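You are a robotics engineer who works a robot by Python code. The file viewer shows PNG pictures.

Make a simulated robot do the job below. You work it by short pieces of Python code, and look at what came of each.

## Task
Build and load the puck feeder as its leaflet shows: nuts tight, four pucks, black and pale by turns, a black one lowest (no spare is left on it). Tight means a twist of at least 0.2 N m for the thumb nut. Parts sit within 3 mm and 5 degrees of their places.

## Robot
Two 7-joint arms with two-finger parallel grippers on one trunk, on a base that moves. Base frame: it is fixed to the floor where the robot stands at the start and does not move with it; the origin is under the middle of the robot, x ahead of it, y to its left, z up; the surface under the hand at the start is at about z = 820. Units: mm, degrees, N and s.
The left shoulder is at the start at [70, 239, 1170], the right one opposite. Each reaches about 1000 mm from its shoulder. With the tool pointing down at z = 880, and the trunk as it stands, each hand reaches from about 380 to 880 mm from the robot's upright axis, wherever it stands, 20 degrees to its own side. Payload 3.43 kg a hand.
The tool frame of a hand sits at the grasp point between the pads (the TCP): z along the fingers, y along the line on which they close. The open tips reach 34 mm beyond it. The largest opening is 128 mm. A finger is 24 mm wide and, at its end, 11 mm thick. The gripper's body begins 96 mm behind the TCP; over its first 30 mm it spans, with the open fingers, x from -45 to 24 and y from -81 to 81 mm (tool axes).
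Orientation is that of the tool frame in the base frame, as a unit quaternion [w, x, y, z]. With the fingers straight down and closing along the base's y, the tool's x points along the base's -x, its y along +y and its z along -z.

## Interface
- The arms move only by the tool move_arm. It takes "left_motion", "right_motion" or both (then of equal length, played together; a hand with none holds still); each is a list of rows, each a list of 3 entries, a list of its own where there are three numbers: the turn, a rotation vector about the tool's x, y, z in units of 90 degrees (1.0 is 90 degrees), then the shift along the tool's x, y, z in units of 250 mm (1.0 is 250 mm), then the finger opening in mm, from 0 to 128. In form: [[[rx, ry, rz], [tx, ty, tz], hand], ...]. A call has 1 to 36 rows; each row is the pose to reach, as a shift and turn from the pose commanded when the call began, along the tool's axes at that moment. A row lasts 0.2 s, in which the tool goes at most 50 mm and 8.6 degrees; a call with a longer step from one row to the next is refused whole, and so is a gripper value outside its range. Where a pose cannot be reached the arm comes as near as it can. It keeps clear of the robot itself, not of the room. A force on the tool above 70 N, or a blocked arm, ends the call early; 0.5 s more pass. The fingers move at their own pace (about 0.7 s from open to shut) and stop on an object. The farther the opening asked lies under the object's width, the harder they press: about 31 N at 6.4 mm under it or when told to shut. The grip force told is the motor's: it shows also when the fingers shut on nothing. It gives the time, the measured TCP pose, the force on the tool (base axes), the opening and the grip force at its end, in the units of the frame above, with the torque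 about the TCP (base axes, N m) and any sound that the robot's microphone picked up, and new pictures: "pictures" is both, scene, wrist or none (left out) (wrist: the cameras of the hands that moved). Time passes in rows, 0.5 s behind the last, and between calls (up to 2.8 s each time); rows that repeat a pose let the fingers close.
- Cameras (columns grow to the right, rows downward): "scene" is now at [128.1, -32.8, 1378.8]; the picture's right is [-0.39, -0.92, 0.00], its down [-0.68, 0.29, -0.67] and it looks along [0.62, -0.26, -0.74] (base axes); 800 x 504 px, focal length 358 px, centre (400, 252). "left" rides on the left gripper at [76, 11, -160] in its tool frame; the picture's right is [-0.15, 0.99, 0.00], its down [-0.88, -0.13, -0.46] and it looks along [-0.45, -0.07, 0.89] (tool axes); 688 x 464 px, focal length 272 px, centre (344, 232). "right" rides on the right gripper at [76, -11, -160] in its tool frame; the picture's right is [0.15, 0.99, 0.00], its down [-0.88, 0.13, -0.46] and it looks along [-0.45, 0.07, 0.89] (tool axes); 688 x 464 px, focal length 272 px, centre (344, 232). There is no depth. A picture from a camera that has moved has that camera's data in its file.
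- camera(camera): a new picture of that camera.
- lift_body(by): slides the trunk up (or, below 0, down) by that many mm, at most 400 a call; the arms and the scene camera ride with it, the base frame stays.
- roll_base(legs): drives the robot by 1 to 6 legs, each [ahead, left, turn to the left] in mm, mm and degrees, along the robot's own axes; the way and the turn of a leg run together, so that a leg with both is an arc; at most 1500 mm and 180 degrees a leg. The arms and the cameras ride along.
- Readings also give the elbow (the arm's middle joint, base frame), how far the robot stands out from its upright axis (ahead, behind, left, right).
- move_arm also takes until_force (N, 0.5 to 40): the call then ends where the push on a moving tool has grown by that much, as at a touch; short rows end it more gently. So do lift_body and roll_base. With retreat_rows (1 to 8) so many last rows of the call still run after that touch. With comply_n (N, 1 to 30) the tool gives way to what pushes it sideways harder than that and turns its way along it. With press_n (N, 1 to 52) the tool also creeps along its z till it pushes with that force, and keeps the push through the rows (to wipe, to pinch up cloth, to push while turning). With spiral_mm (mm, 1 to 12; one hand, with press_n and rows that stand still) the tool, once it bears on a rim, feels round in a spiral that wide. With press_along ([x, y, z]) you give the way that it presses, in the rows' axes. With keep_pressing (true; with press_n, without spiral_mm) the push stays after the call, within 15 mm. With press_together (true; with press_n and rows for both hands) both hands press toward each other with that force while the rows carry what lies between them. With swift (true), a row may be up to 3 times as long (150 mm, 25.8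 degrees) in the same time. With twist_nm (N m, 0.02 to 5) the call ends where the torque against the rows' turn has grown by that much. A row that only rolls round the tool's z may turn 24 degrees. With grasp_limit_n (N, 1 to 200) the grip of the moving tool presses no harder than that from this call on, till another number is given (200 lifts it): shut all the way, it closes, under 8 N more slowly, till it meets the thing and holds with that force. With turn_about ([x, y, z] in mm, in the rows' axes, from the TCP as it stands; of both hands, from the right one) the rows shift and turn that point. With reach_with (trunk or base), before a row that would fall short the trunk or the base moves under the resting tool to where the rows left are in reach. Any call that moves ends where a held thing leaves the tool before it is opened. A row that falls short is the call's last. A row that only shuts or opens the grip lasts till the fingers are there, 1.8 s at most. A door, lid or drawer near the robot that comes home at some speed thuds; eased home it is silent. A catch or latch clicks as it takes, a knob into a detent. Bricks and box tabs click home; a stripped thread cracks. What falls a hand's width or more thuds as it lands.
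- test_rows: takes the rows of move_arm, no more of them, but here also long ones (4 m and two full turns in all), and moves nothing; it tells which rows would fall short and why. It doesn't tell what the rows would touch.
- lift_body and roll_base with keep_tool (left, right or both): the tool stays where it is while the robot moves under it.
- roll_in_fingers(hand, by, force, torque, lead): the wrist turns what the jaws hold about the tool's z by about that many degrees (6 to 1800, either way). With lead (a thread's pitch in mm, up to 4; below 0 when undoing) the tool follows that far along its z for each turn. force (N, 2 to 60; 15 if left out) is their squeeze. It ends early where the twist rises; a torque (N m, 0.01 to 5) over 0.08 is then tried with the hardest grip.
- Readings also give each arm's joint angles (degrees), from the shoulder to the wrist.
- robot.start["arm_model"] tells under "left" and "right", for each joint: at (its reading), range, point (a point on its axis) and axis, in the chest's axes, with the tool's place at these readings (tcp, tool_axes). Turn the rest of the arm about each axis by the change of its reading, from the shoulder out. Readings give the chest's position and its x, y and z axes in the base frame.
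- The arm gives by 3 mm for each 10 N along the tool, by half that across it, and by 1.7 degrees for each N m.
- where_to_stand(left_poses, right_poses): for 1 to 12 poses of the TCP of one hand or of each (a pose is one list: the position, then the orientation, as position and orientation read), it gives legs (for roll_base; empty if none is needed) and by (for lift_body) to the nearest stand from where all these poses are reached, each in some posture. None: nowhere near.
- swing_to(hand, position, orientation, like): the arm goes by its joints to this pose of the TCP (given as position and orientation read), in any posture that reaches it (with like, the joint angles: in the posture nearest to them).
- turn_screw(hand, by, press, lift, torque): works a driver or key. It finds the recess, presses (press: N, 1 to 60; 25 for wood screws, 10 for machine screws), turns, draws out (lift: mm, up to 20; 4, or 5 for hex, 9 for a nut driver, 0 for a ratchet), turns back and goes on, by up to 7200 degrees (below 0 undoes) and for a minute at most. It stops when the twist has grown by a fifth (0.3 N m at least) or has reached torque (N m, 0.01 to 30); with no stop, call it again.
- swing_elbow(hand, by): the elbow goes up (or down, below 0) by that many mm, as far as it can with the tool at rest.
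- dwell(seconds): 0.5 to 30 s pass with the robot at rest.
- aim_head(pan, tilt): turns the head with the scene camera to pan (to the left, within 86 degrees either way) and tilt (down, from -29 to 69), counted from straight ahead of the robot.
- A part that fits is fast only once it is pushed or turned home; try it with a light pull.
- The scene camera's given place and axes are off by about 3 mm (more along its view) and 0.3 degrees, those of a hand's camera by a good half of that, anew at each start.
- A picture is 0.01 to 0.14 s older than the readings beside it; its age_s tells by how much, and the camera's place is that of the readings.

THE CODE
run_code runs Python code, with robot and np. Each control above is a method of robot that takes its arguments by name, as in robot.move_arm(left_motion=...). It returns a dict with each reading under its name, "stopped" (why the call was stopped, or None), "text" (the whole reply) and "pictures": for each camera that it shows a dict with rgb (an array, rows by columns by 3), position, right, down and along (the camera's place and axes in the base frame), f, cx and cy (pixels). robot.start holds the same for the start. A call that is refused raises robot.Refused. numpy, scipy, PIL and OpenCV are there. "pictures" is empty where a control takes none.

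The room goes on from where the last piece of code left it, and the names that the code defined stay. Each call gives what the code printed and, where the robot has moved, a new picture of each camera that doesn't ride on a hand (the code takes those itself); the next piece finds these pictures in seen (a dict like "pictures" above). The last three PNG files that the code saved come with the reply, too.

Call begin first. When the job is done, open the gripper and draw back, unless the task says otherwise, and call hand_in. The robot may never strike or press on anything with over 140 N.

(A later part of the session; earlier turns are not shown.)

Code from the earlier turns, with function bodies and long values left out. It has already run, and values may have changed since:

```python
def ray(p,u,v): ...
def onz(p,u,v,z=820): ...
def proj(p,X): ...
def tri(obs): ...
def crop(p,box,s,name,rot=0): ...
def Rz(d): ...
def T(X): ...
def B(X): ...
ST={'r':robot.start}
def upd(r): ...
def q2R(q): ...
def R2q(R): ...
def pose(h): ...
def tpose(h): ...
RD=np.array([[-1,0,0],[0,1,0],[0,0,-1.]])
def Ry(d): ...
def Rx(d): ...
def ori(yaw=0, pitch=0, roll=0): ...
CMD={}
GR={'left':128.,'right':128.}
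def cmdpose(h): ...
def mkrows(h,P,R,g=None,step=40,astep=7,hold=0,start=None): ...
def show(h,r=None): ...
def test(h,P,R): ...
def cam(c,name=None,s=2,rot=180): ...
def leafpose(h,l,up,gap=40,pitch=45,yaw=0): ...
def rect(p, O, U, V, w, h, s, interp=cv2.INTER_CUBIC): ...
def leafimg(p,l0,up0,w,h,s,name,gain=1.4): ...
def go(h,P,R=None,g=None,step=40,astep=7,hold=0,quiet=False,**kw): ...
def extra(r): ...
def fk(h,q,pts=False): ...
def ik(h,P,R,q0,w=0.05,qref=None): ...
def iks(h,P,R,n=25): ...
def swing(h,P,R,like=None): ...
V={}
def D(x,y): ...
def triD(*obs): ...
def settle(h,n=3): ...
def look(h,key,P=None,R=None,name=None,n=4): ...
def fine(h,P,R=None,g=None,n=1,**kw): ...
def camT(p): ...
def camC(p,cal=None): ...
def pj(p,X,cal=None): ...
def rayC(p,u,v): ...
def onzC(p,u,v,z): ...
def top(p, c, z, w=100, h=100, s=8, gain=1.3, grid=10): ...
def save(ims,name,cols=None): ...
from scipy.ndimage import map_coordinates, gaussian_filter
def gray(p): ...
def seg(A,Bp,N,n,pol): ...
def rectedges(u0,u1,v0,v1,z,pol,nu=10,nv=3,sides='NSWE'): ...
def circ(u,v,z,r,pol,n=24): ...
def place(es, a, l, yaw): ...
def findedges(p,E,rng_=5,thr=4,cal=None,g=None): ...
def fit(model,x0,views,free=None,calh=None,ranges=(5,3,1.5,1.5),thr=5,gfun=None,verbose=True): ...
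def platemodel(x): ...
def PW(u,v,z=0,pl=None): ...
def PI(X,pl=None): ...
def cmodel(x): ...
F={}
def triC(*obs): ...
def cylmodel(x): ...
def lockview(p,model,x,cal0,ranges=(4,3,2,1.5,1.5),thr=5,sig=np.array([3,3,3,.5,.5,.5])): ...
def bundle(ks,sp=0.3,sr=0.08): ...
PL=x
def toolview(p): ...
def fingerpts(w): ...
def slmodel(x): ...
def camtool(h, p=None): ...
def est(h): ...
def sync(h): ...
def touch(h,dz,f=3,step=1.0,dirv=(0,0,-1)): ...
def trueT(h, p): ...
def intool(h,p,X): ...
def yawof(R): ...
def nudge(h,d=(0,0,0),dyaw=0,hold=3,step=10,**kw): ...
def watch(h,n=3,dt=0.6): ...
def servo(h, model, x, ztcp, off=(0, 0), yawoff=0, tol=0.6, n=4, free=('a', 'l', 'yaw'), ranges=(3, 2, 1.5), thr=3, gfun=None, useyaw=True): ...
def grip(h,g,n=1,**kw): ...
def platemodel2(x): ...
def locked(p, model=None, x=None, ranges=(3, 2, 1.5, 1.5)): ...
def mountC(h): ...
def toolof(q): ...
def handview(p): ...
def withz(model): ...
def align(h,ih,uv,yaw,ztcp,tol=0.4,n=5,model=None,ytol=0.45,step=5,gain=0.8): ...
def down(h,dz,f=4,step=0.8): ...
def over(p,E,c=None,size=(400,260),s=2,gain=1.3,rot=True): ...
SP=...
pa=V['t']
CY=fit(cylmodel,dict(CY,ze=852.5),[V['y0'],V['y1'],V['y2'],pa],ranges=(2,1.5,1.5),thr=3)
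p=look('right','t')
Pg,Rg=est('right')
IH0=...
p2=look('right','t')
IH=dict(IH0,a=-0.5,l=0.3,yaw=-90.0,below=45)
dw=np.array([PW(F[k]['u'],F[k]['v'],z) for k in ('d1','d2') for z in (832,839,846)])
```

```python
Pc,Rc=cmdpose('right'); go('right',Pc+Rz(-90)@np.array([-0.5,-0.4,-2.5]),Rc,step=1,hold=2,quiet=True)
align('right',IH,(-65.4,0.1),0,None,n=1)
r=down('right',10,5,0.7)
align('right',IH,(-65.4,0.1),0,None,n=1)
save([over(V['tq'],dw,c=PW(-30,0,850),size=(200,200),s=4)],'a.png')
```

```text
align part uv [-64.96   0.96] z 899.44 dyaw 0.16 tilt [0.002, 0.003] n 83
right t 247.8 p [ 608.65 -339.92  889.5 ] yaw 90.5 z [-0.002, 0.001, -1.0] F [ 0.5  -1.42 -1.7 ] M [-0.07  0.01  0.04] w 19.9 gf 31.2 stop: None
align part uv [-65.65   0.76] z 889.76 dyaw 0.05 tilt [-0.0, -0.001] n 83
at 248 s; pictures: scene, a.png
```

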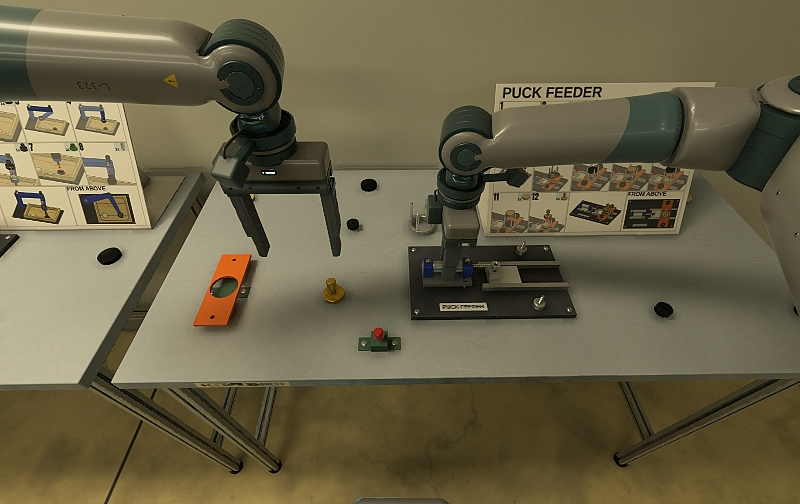

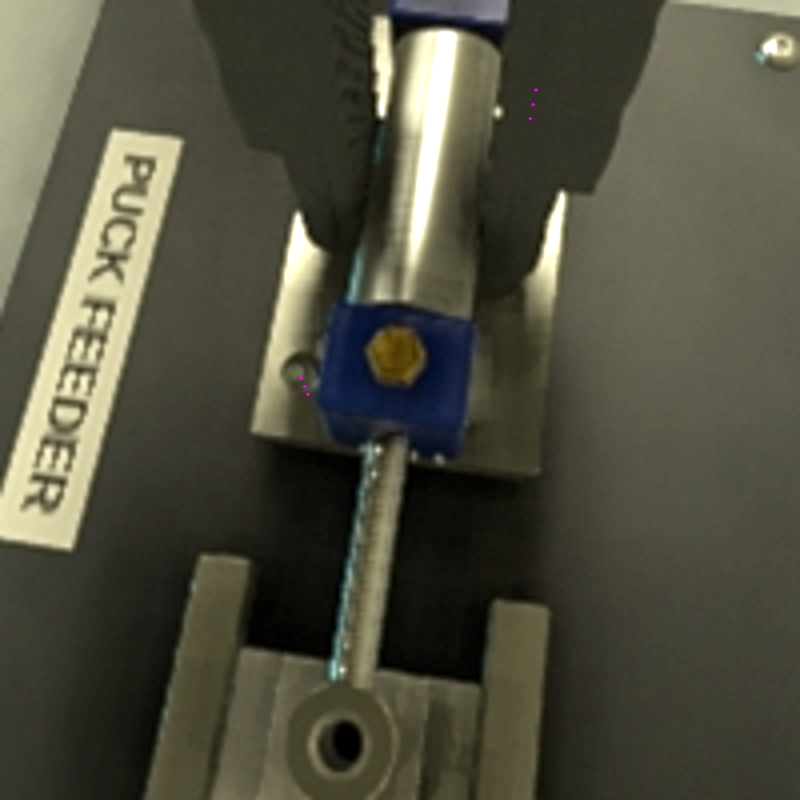

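```python
r=down('right',13,5,0.7)
align('right',IH,(-65.4,0.1),0,None,n=1)
save([over(V['tq'],dw,c=PW(-20,0,850),size=(200,220),s=4)],'a.png')
```

```text
right t 251.7 p [ 608.92 -340.15  880.8 ] yaw 90.4 z [-0.001, 0.008, -1.0] F [ 0.16 -2.03  0.7 ] M [0.08 0.08 0.03] w 19.9 gf 31.1 stop: stopped in row 17 (right hand): the force on the tool changed by as much as was asked; the commanded pose now lies on the row's line, as far along as the tool got
align part uv [-65.62  -0.15] z 881.43 dyaw 0.05 tilt [-0.001, 0.003] n 82
at 252 s; pictures: scene, a.png
```

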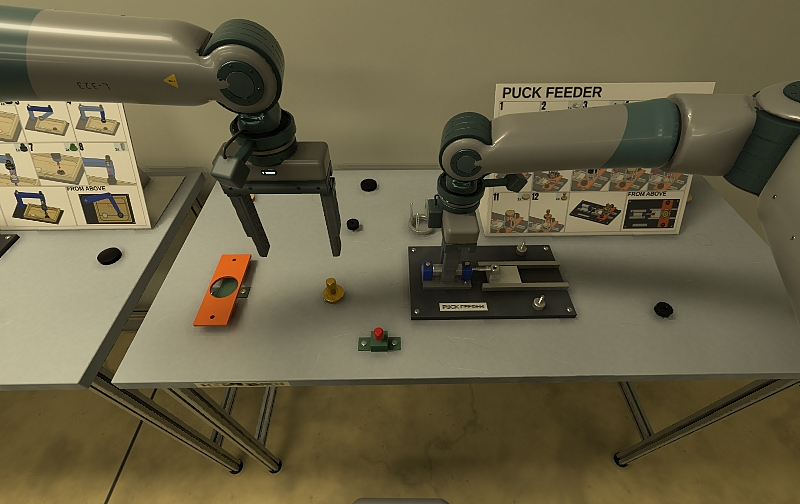

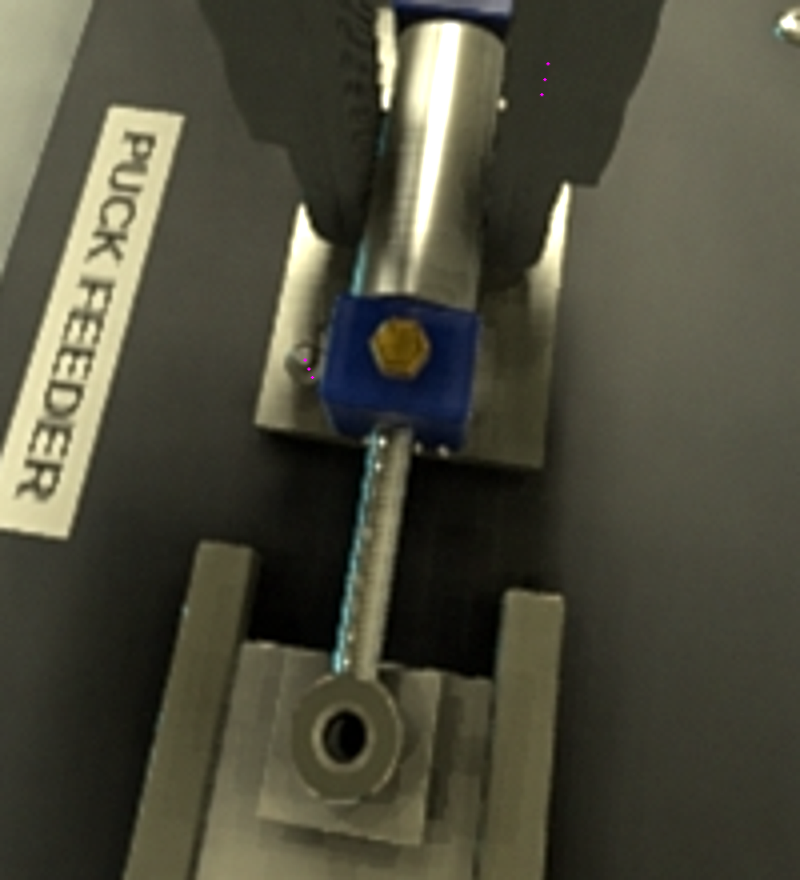

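```python
grip('right',44,3)
nudge('right',[0,0,30],step=6,hold=0,quiet=True)
nudge('right',[0,0,15],step=15,hold=0,g=110,quiet=True)
sync('right')
p=look('right','e1',PW(24.5-76,-10,925),ori(90.5)); q1=locked(p)
p=look('right','e2',PW(24.5,70,930),ori(0)); q2=locked(p)
p=look('right','e3',PW(-10,0,935),ori(0,30)); q3=locked(p)
CP=fit(cylmodel,dict(CY,a=PW(-65.5,0)[0],l=PW(-65.5,0)[1],yaw=0.5,zb=839.7,ze=863.5),[q1,q2,q3],free=['a','l','yaw','zb','ze','eu','er','ei'],ranges=(2,1.5,1.5),thr=3)
eye=Rz(CP['yaw']-90)@[CP['eu'],0,CP['ze']]+[CP['a'],CP['l'],0]; print(PI([CP['a'],CP['l'],0]),PI(eye))
SP=fit(slmodel,SP,[q1,q2,q3],free=['a','l','yaw'],ranges=(2,1.5,1.5),thr=3); print(PI([SP['a'],SP['l'],0]))
save([over(q,np.array([eye]),size=(60,60),s=8) for q in (q1,q2,q3)],'a.png')
save(over(q3,cylmodel(CP),c=PW(-20,0,850),size=(320,200),s=4),'b.png')
```

```text
right t 252.6 p [ 608.91 -339.74  880.9 ] yaw 90.4 z [-0.001, 0.006, -1.0] F [-0.11 -0.34 -0.4 ] M [ 0.01 -0.01  0.01] w 44.3 gf 0.1 stop: None
right t 256.0 p [ 598.65 -354.18  925.2 ] yaw 90.5 z [0.006, -0.005, -1.0] F [-0.23  0.45  0.  ] M [-0.03  0.01 -0.01] w 110.2 gf 0.1 stop: None
right t 259.5 p [ 677.42 -429.79  928.4 ] yaw 0.1 z [0.005, -0.005, -1.0] F [ 1.36 -0.03  0.  ] M [-0.    0.01  0.01] w 110.2 gf 0.0 stop: None
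right t 261.4 p [ 607.88 -395.95  933.6 ] yaw 0.2 z [0.503, 0.002, -0.864] F [ 0.12 -0.07  0.1 ] M [-0.02  0.02  0.01] w 110.2 gf 0.2 stop: None
{'a': 607.57, 'l': -339.12, 'yaw': 0.59, 'hu': 32.86, 'hv': 19.04, 'hr': 3.2, 'zb': 839.88, 'bu': 45.2, 'bv': 26.02, 'eu': 88.95, 'ze': 862.41, 'er': 7.77, 'ei': 3.07} n 205 med 0.335 
[-65.5   -0.46   0.  ] [ 23.45  -0.36 862.41]
{'a': 608.82, 'l': -429.77, 'yaw': 0.53, 'zt': 854.3, 'zb': 842.5, 'hr': 3.48, 'b0': -10.82, 'b1': 10.88, 'bw': 11.86, 'w': 20.74, 'L': 48.8} n 125 med 0.264 
[25.16 -0.03  0.  ]
at 261 s; pictures: scene, a.png, b.png
```

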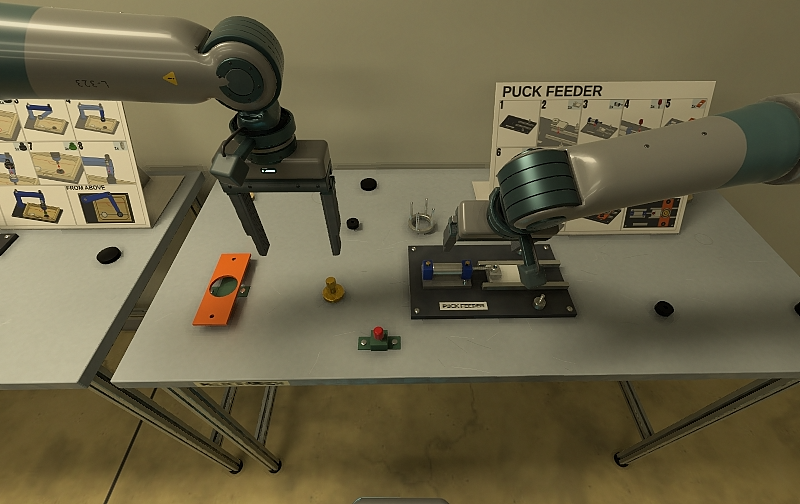

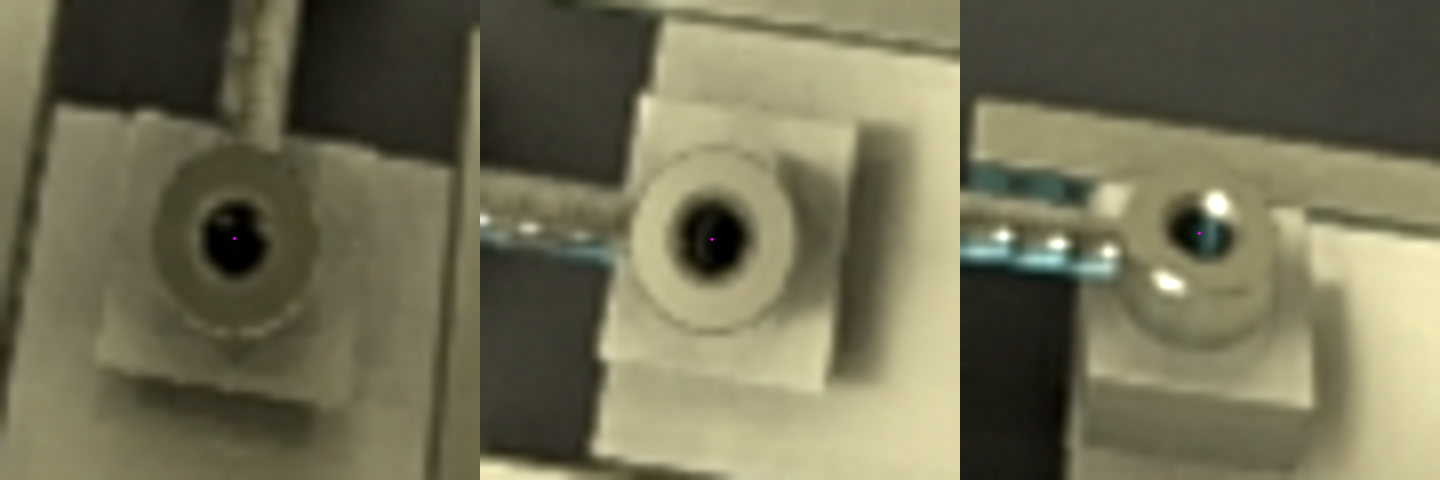

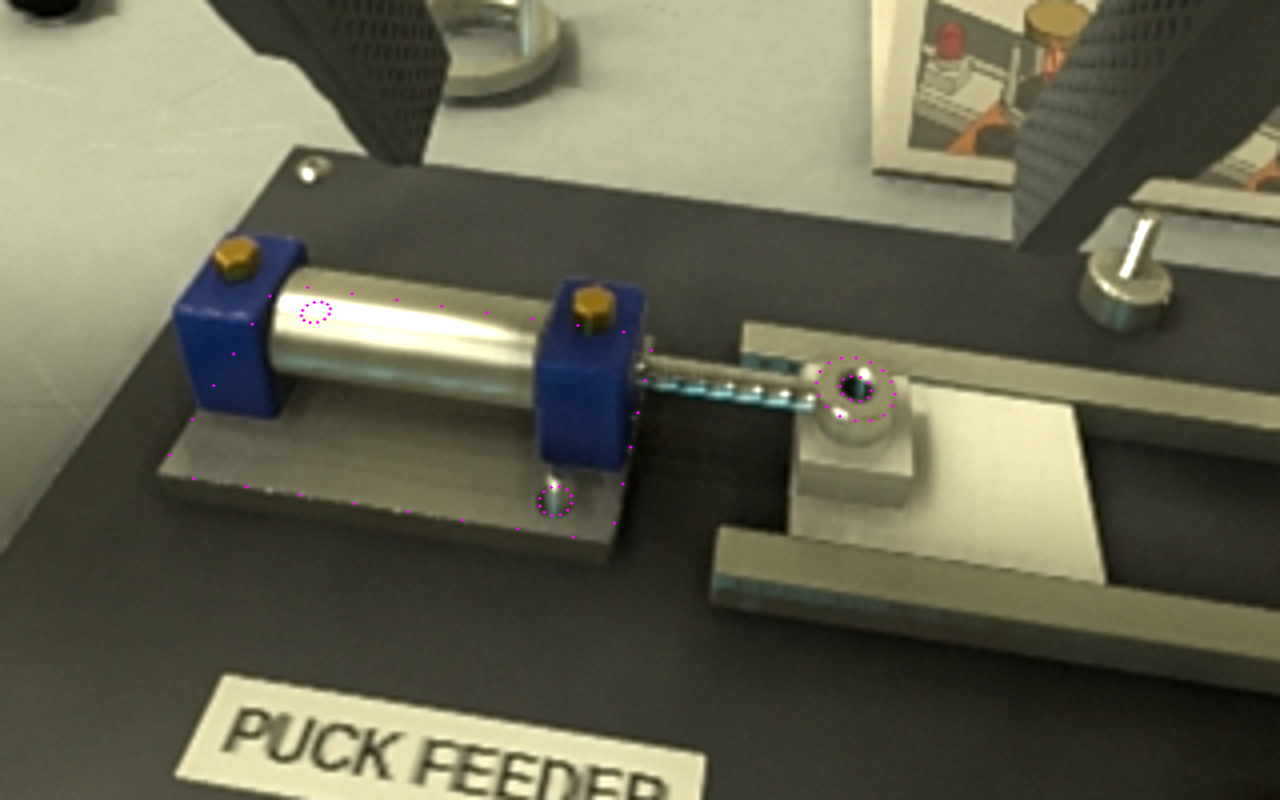

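```python
go('right',PW(55,0,925),ori(0.5),g=0,hold=3,grasp_limit_n=10); sync('right')
T0=dict(a=0,l=0,yaw=0,below=34)
go('right',PW(55,0,900),ori(0.5),step=8,hold=2,quiet=True)
align('right',T0,(54,0),None,881,tol=1.0,n=3)
def slpos(h):
    p=cam(h); p['hand']=h; q=locked(p); V['tq']=q
    x=fit(slmodel,SP,[q],free=['a','l','yaw'],ranges=(2,1.5,1.5),thr=3,verbose=False)
    print('slider',PI([x['a'],x['l'],0])[:2],round(x['yaw'],2),'tool',PI(toolof(q)[0])); return x
x=slpos('right')
save(over(V['tq'],slmodel(x),size=(140,120),s=7),'a.png')
```

```text
right t 263.6 p [ 607.15 -459.13  923.6 ] yaw 0.6 z [0.002, 0.002, -1.0] F [ 0.33 -0.43  0.4 ] M [-0.    0.01 -0.02] w 80.4 gf 0.1 stop: None
align part uv [56.3  -0.42] z 899.74 dyaw 0.00 tilt [0.0, -0.003] n 144
align part uv [47.89  0.52] z 896.58 dyaw 0.00 tilt [0.002, 0.023] n 151
align part uv [46.23  0.6 ] z 896.24 dyaw 0.00 tilt [0.011, 0.041] n 154
slider [25.66 -0.11] 0.83 tool [ 47.64   0.2  896.25]
at 270 s; pictures: scene, a.png
```

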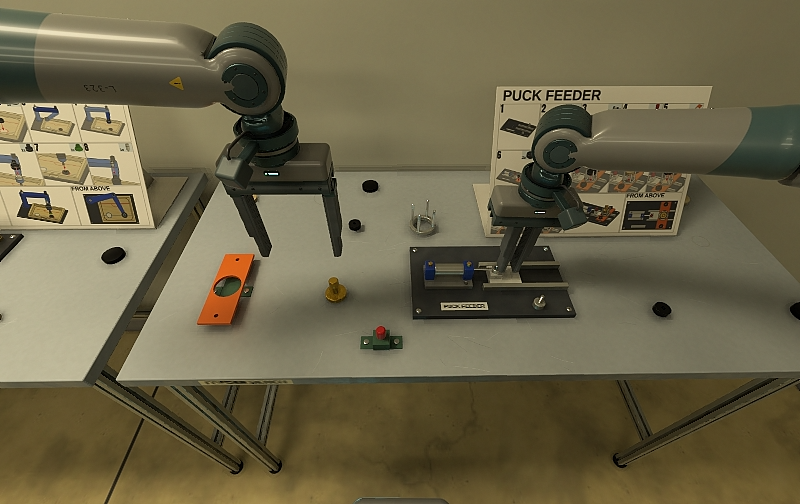

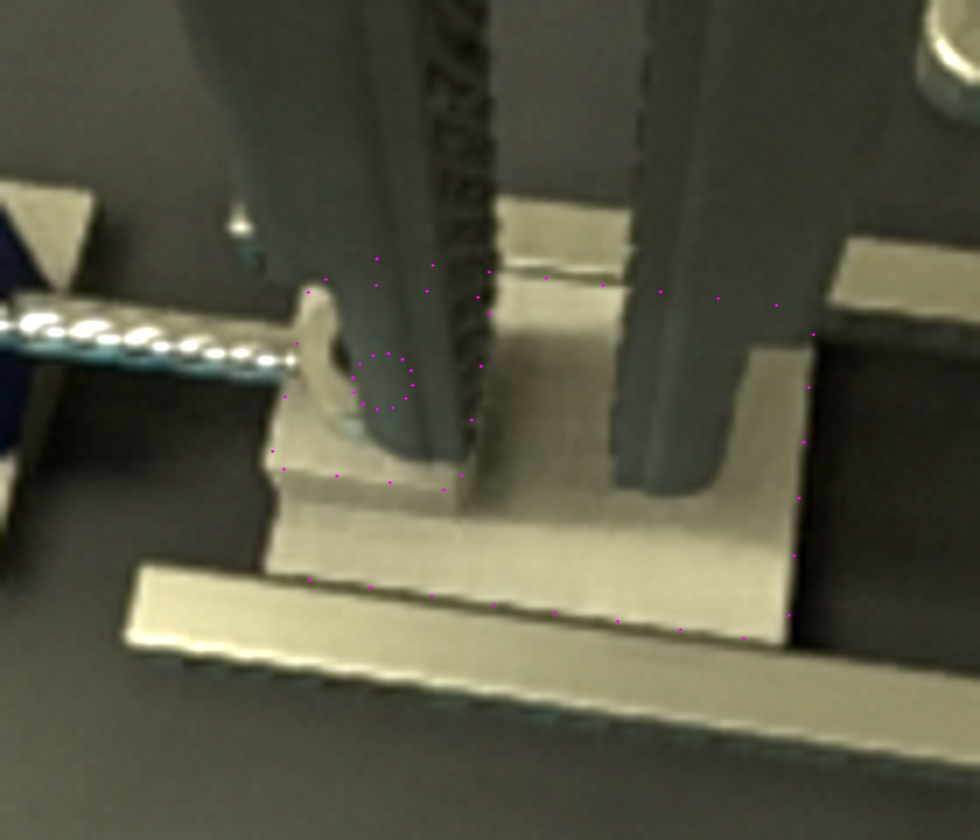

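```python
show('right'); print(ST['r']['text'][-600:]); print(CMD.get('right'))
r=upd(robot.move_arm(right_motion=[[[0,0,0],[0,0,-k*6/250],20] for k in range(1,11)])); GR['right']=20
show('right'); extra(r)
r=upd(robot.dwell(seconds=0.6)); sync('right'); show('right')
```

```text
right t 269.9 p [ 608.61 -451.44  897.  ] yaw 1.0 z [0.012, 0.04, -0.999] F [-9.06 19.89 63.2 ] M [1.72 0.39 0.02] w 14.4 gf 11.4 stop: None
orce: [-3.3, 21.6, 63.2]
right_mean force: [-2.33, 19.7, 62.77]
right_moment: [1.76, -0.09, 0.02]
right_width: 14.4
right_gripper_force: 11.4
right_joint angles: [94.6, 42.6, -103.8, 112.1, 89.6, -76.3, 67.5]
right_elbow: [228.9, -854.8, 1193.1]
right joints allow a turn about the tool's z of: [100.0, -240.0]
trunk travel left (down, up): [-652.0, 288.0]
robot x, y, heading: [-17.4, -257.0, -16.4]
stands out: [603.0, 299.0, 559.0, 578.0]
chest position: [-14.7, -251.9, 1176.6]
chest axes: [[0.9591, -0.2829, 0.002], [0.2829, 0.9591, -0.0037], [-0.0009, 0.0041, 1.0]]
head pan, tilt: [-0.1, 47.9]
(array([ 609.13, -462.64,  865.69]), array([[-1.  , -0.01, -0.  ],
       [-0.01,  1.  , -0.02],
       [ 0.  , -0.02, -1.  ]]))
right t 274.8 p [ 609.73 -460.17  925.5 ] yaw 0.4 z [0.002, -0.026, -1.0] F [-0.43 -0.33  0.6 ] M [-0.01 -0.   -0.01] w 20.4 gf 0.0 stop: None
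right t 275.4 p [ 609.79 -460.36  925.4 ] yaw 0.4 z [0.002, -0.026, -1.0] F [-0.15  0.17  0.5 ] M [-0.01  0.03  0.02] w 20.4 gf 0.1 stop: None
at 275 s; pictures: scene
```

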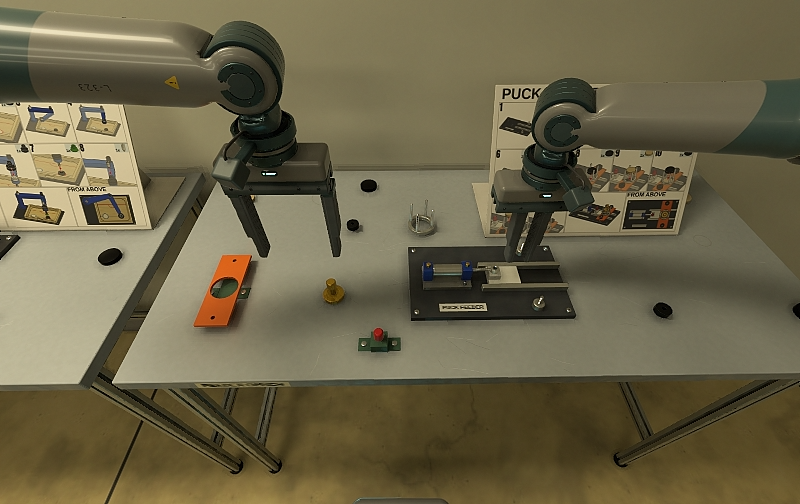

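```python
def fmag(h):
    return float(np.linalg.norm(ST['r'][h+'_force']))
def align(h,ih,uv,yaw,ztcp,tol=0.4,n=5,model=None,ytol=0.45,step=3,gain=0.7,uf=6):
    for k in range(n):
        p=cam(h); p['hand']=h; q=locked(p,model); V['t']=p; V['tq']=q
        P,R=toolof(q); X=P+R@RD.T@np.array([ih['a'],ih['l'],-ih.get('below',40)])
        dy=((PL['yaw']+yaw-(yawof(R)+ih['yaw']))+180)%360-180 if yaw is not None else 0
        rot=abs(dy)>ytol or np.abs(R[:2,2]).max()>0.006
        Rn=ori(yawof(R)+dy) if rot else R
        Pn=PW(*uv,0)-Rn@RD.T@np.array([ih['a'],ih['l'],-ih.get('below',40)]); Pn[2]=ztcp if ztcp else P[2]
        print('align part uv',PI(X)[:2],'z %.2f'%P[2],'dyaw %.2f'%dy,'tilt',np.round(R[:2,2],3).tolist(),'n',q['nin'],'F %.1f'%fmag(h),'w',ST['r'][h+'_width'])
        if (np.all(np.abs(PI(X)[:2]-uv)<tol) and not rot and abs(Pn[2]-P[2])<1.2) or k==n-1: break
        if fmag(h)>uf: print('FORCE, not moving'); break
        Pc,Rc=cmdpose(h); d=Pn-P
        d=np.where(np.abs(d)<2,d*gain,d)
        r=go(h,Pc+d,Rn@R.T@Rc,step=step,hold=2,quiet=True,until_force=uf)
        if r['stopped']: sync(h); show(h); break
    return P,R
go('right',PW(55,0,930),ori(0.5),quiet=True)
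grip('right',0,3,grasp_limit_n=200)
sync('right')
p=look('right','e2',PW(44.5,70,930),ori(0)); q2=locked(p)
p=look('right','e3',PW(30,0,935),ori(0,30)); q3=locked(p)
CP=fit(cylmodel,CP,[q2,q3],free=['a','l','yaw','zb','ze','eu','er','ei'],ranges=(2,1.5,1.5),thr=3)
eye=Rz(CP['yaw']-90)@[CP['eu'],0,CP['ze']]+[CP['a'],CP['l'],0]; print(PI([CP['a'],CP['l'],0]),PI(eye))
SP=fit(slmodel,SP,[q2,q3],free=['a','l','yaw'],ranges=(2,1.5,1.5),thr=3); print(PI([SP['a'],SP['l'],0]))
save([over(q,np.array([eye]),size=(60,60),s=8) for q in (q2,q3)],'a.png')
save(over(q3,cylmodel(CP),c=PW(-20,0,850),size=(320,200),s=4),'b.png')
```

```text
right t 277.1 p [ 608.14 -461.14  928.7 ] yaw 1.0 z [0.001, -0.004, -1.0] F [ 0.81 -0.29  0.2 ] M [-0.03  0.02  0.02] w 0.0 gf 22.9 stop: None
right t 278.4 p [ 677.28 -447.29  928.4 ] yaw 0.1 z [-0.004, -0.001, -1.0] F [ 0.25 -0.14  0.2 ] M [0.   0.   0.02] w 0.0 gf 22.8 stop: None
right t 280.3 p [ 607.57 -434.9   935.9 ] yaw -0.1 z [0.499, -0.002, -0.866] F [0.26 0.18 0.2 ] M [-0.    0.01 -0.01] w 0.0 gf 22.7 stop: None
{'a': 608.38, 'l': -339.98, 'yaw': 0.63, 'hu': 32.86, 'hv': 19.04, 'hr': 3.2, 'zb': 839.61, 'bu': 45.2, 'bv': 26.02, 'eu': 89.14, 'ze': 863.1, 'er': 7.59, 'ei': 3.8} n 130 med 0.236 
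[-64.62   0.35   0.  ] [ 24.51   0.51 863.1 ]
{'a': 609.37, 'l': -429.94, 'yaw': 0.2, 'zt': 854.3, 'zb': 842.5, 'hr': 3.48, 'b0': -10.82, 'b1': 10.88, 'bw': 11.86, 'w': 20.74, 'L': 48.8} n 84 med 0.352 
[25.34  0.51  0.  ]
at 280 s; pictures: scene, a.png, b.png
```

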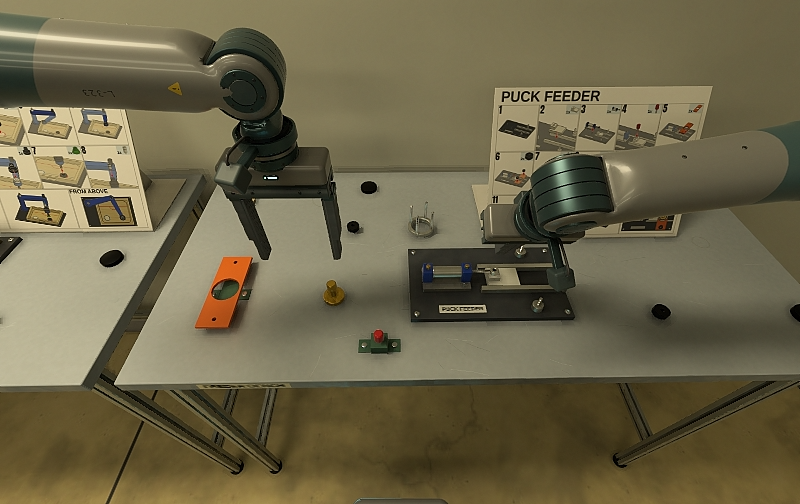

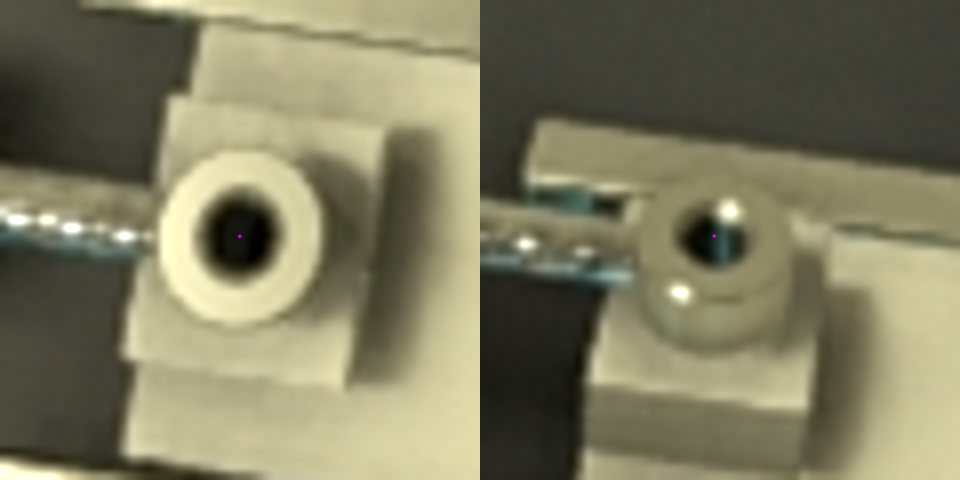

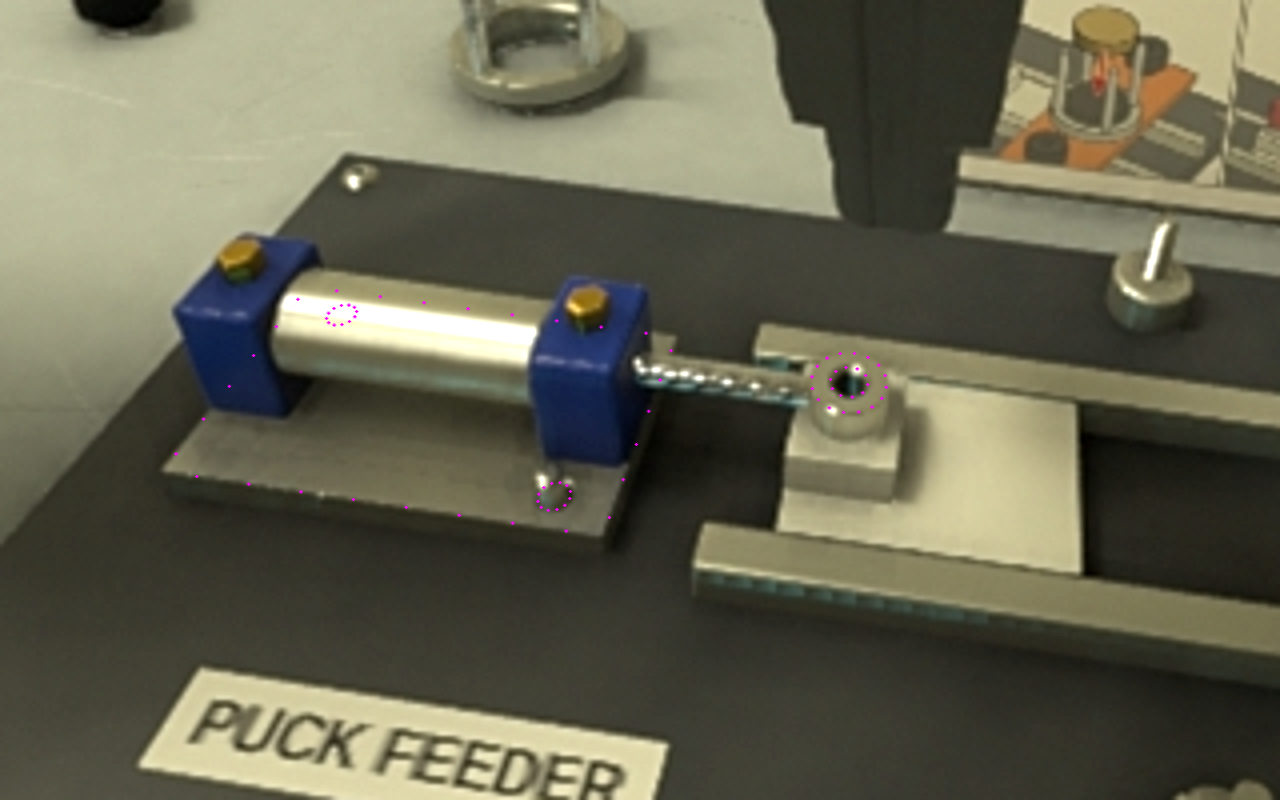

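```python
go('right',[560,-560,1000],ori(0),g=60,quiet=True)
go('right',[560,-720,1020],ori(0),quiet=True)
sync('left'); GR['left']=100
look('left','n0',[520,-215,950],ori(0),'a.png')
look('left','n1',[490,-200,950],ori(90),'b.png')
look('left','n2',[500,-215,950],ori(90,35),'c.png')
```

```text
left t 286.6 p [ 520.59 -216.02  948.5 ] yaw 0.1 z [0.0, -0.002, -1.0] F [ 0.52 -0.37 -0.3 ] M [ 0.02 -0.    0.01] w 99.5 gf 0.1 stop: None
left t 290.1 p [ 490.01 -200.87  950.7 ] yaw 90.1 z [-0.004, -0.005, -1.0] F [ 0.01 -0.41  0.  ] M [-0.02 -0.01  0.01] w 99.5 gf 0.0 stop: None
left t 292.1 p [ 499.69 -216.    951.4 ] yaw 90.2 z [-0.004, 0.572, -0.82] F [ 0.1   0.76 -0.7 ] M [-0.02 -0.01  0.  ] w 99.5 gf 0.0 stop: None
at 292 s; pictures: scene, a.png, b.png, c.png
```

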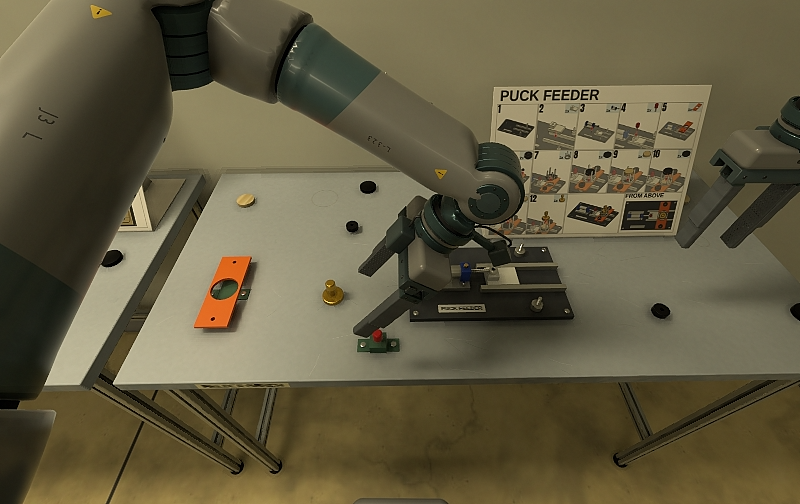

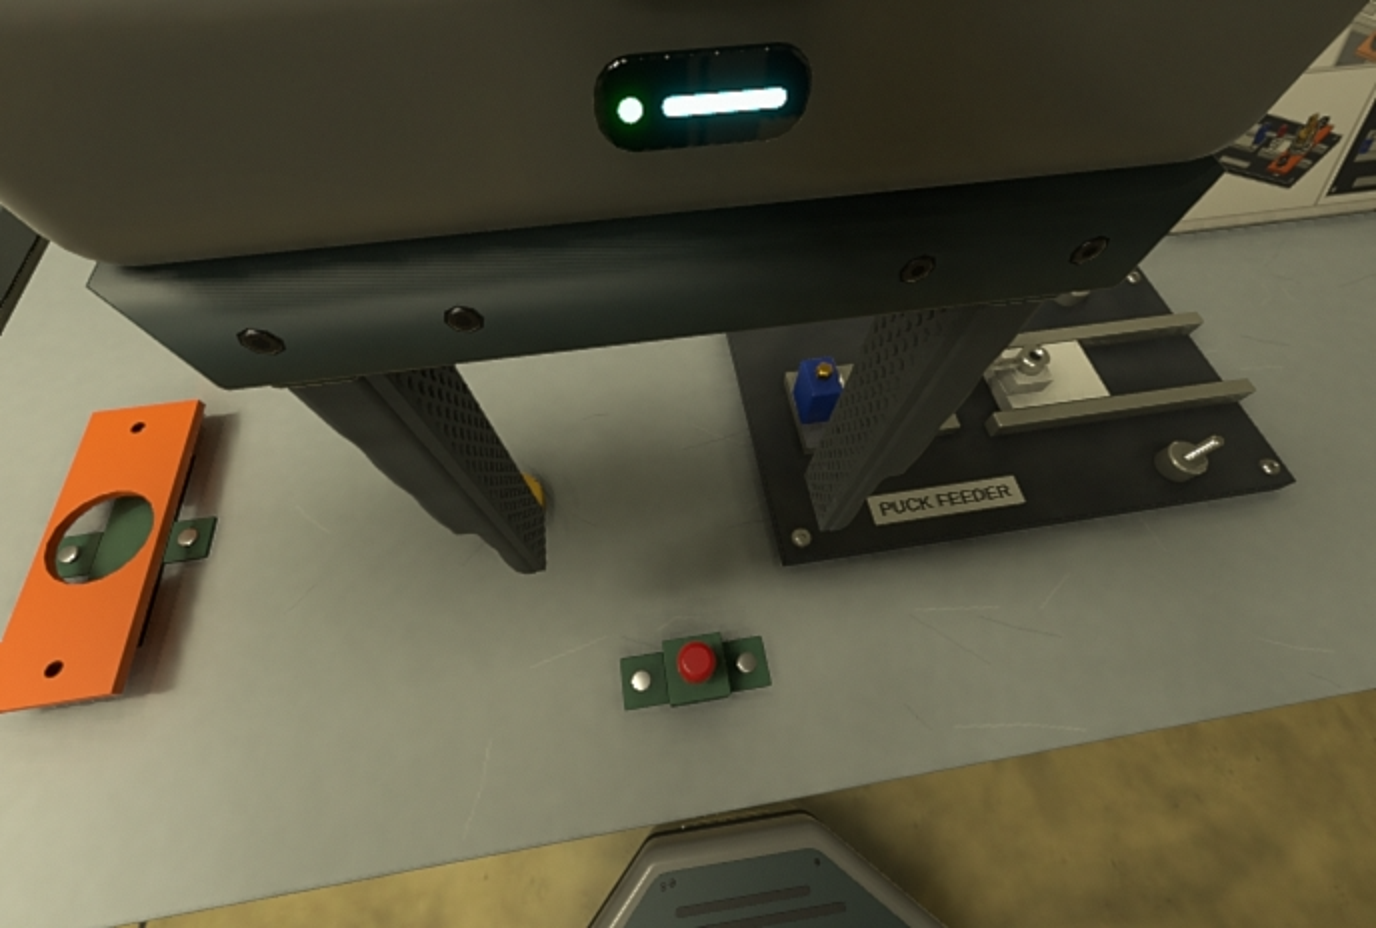

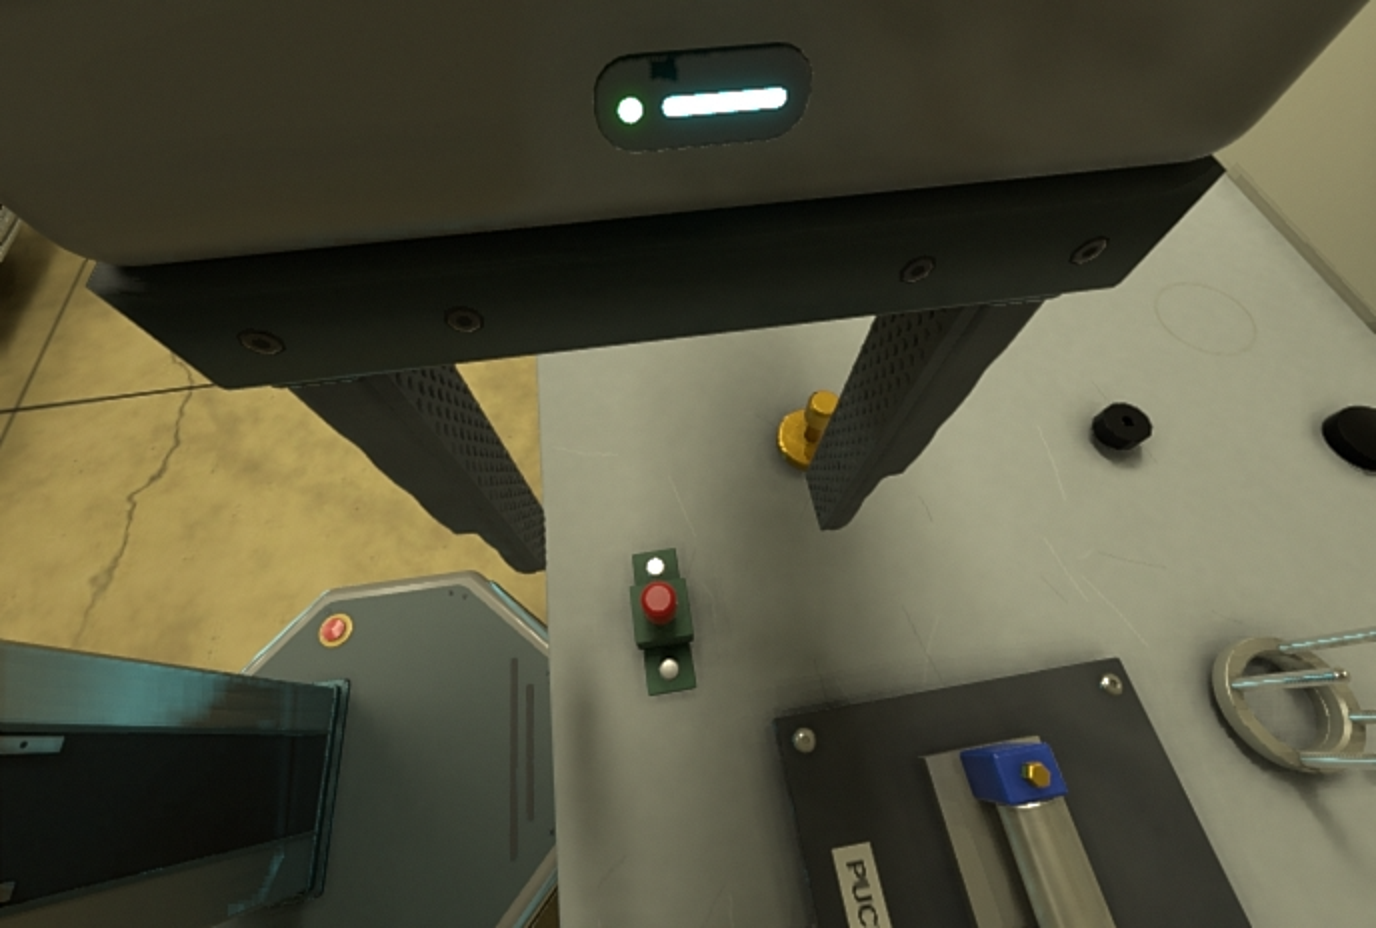

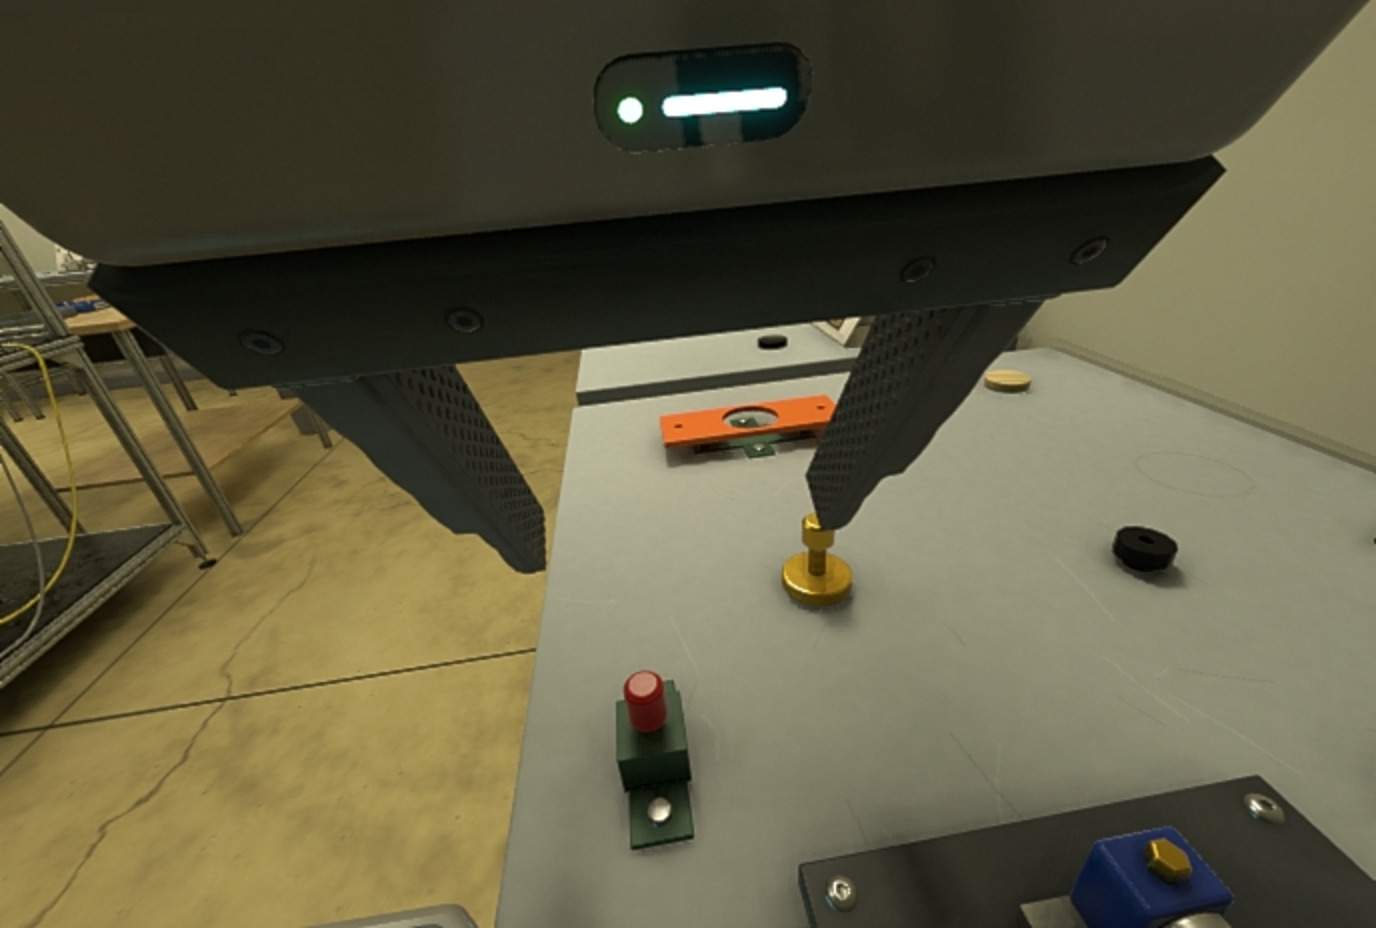

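```python
pt=triC(('n0',696,661),('n1',659,598),('n2',644,684));print(pt)
print('holder top corner',triC(('n1',636,644),('n2',617,762)),triC(('n1',693,634),('n2',689,752)))
def redg(p):
    a=p['rgb'].astype(float); return gaussian_filter(a[...,0]-a[...,1],0.5)
def pinmodel(x): return place(circ(0,0,x['zt'],x['rt'],1,16),x['a'],x['l'],x['yaw'])
PN=fit(pinmodel,dict(a=pt[0][0],l=pt[0][1],yaw=0,zt=pt[0][2],rt=5),[V[k] for k in ('n0','n1','n2')],free=['a','l','zt','rt'],ranges=(2,1.5),thr=3)
pts=np.vstack([place(circ(0,0,z,7.5,1,12),PN['a'],PN['l'],0)[0] for z in (PN['zt']-2,PN['zt']-22)]+[pinmodel(PN)[0]])
save([over(V[k],pts,size=(60,60),s=8) for k in ('n0','n1','n2')],'a.png')
```

```text
(array([ 476.4 , -215.05,  862.94]), 2.26)
holder top corner (array([ 463.56, -231.34,  843.51]), 0.12) (array([ 490.94, -230.41,  840.77]), 0.44)
{'a': 477.04, 'l': -217.24, 'yaw': 0.0, 'zt': 866.62, 'rt': 5.38} n 42 med 0.14
at 292 s; pictures: a.png
```

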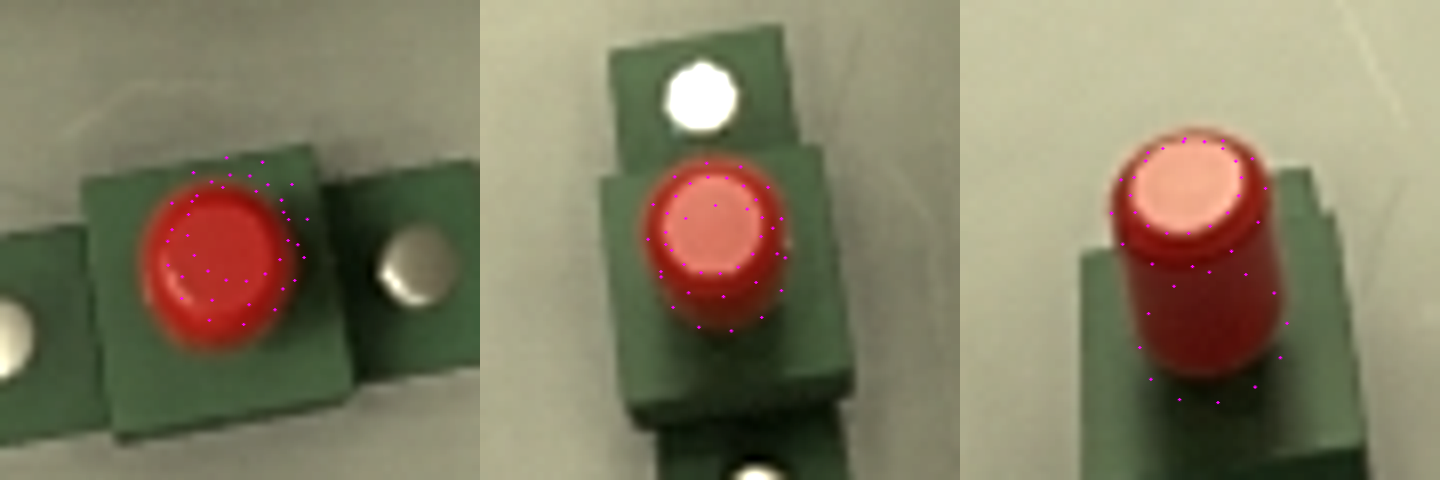

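```python
go('left',[477,-217,950],ori(45),g=40,quiet=True)
go('left',[477,-217,930],ori(0),hold=3); sync('left')
p=look('left','n3',[477,-217,912],ori(0))
def pinmodel2(x):
    es=circ(0,0,x['zt'],x['rt'],0,16)
    return place(es,x['a'],x['l'],x['yaw'])
x=fit(pinmodel,PN,[p],free=['a','l'],ranges=(3,2,1.5),thr=2)
pts=np.vstack([place(circ(0,0,z,7.5,1,12),x['a'],x['l'],0)[0] for z in (x['zt']-2,x['zt']-20)]+[pinmodel(x)[0]])
save([over(p,pts,size=(100,100),s=8)],'a.png')
```

```text
left t 296.4 p [ 477.31 -218.08  932.5 ] yaw 0.1 z [-0.004, -0.001, -1.0] F [ 0.34 -0.84 -0.6 ] M [0.02 0.04 0.03] w 40.2 gf 0.1 stop: None
left t 297.5 p [ 473.39 -215.97  911.6 ] yaw 0.1 z [-0.007, -0.005, -1.0] F [-0.32  0.01 -1.  ] M [-0.    0.04  0.03] w 40.2 gf 0.1 stop: None
{'a': 476.9, 'l': -215.61, 'yaw': 0.0, 'zt': 866.62, 'rt': 5.38} n 12 med 0.085
at 298 s; pictures: scene, a.png
```

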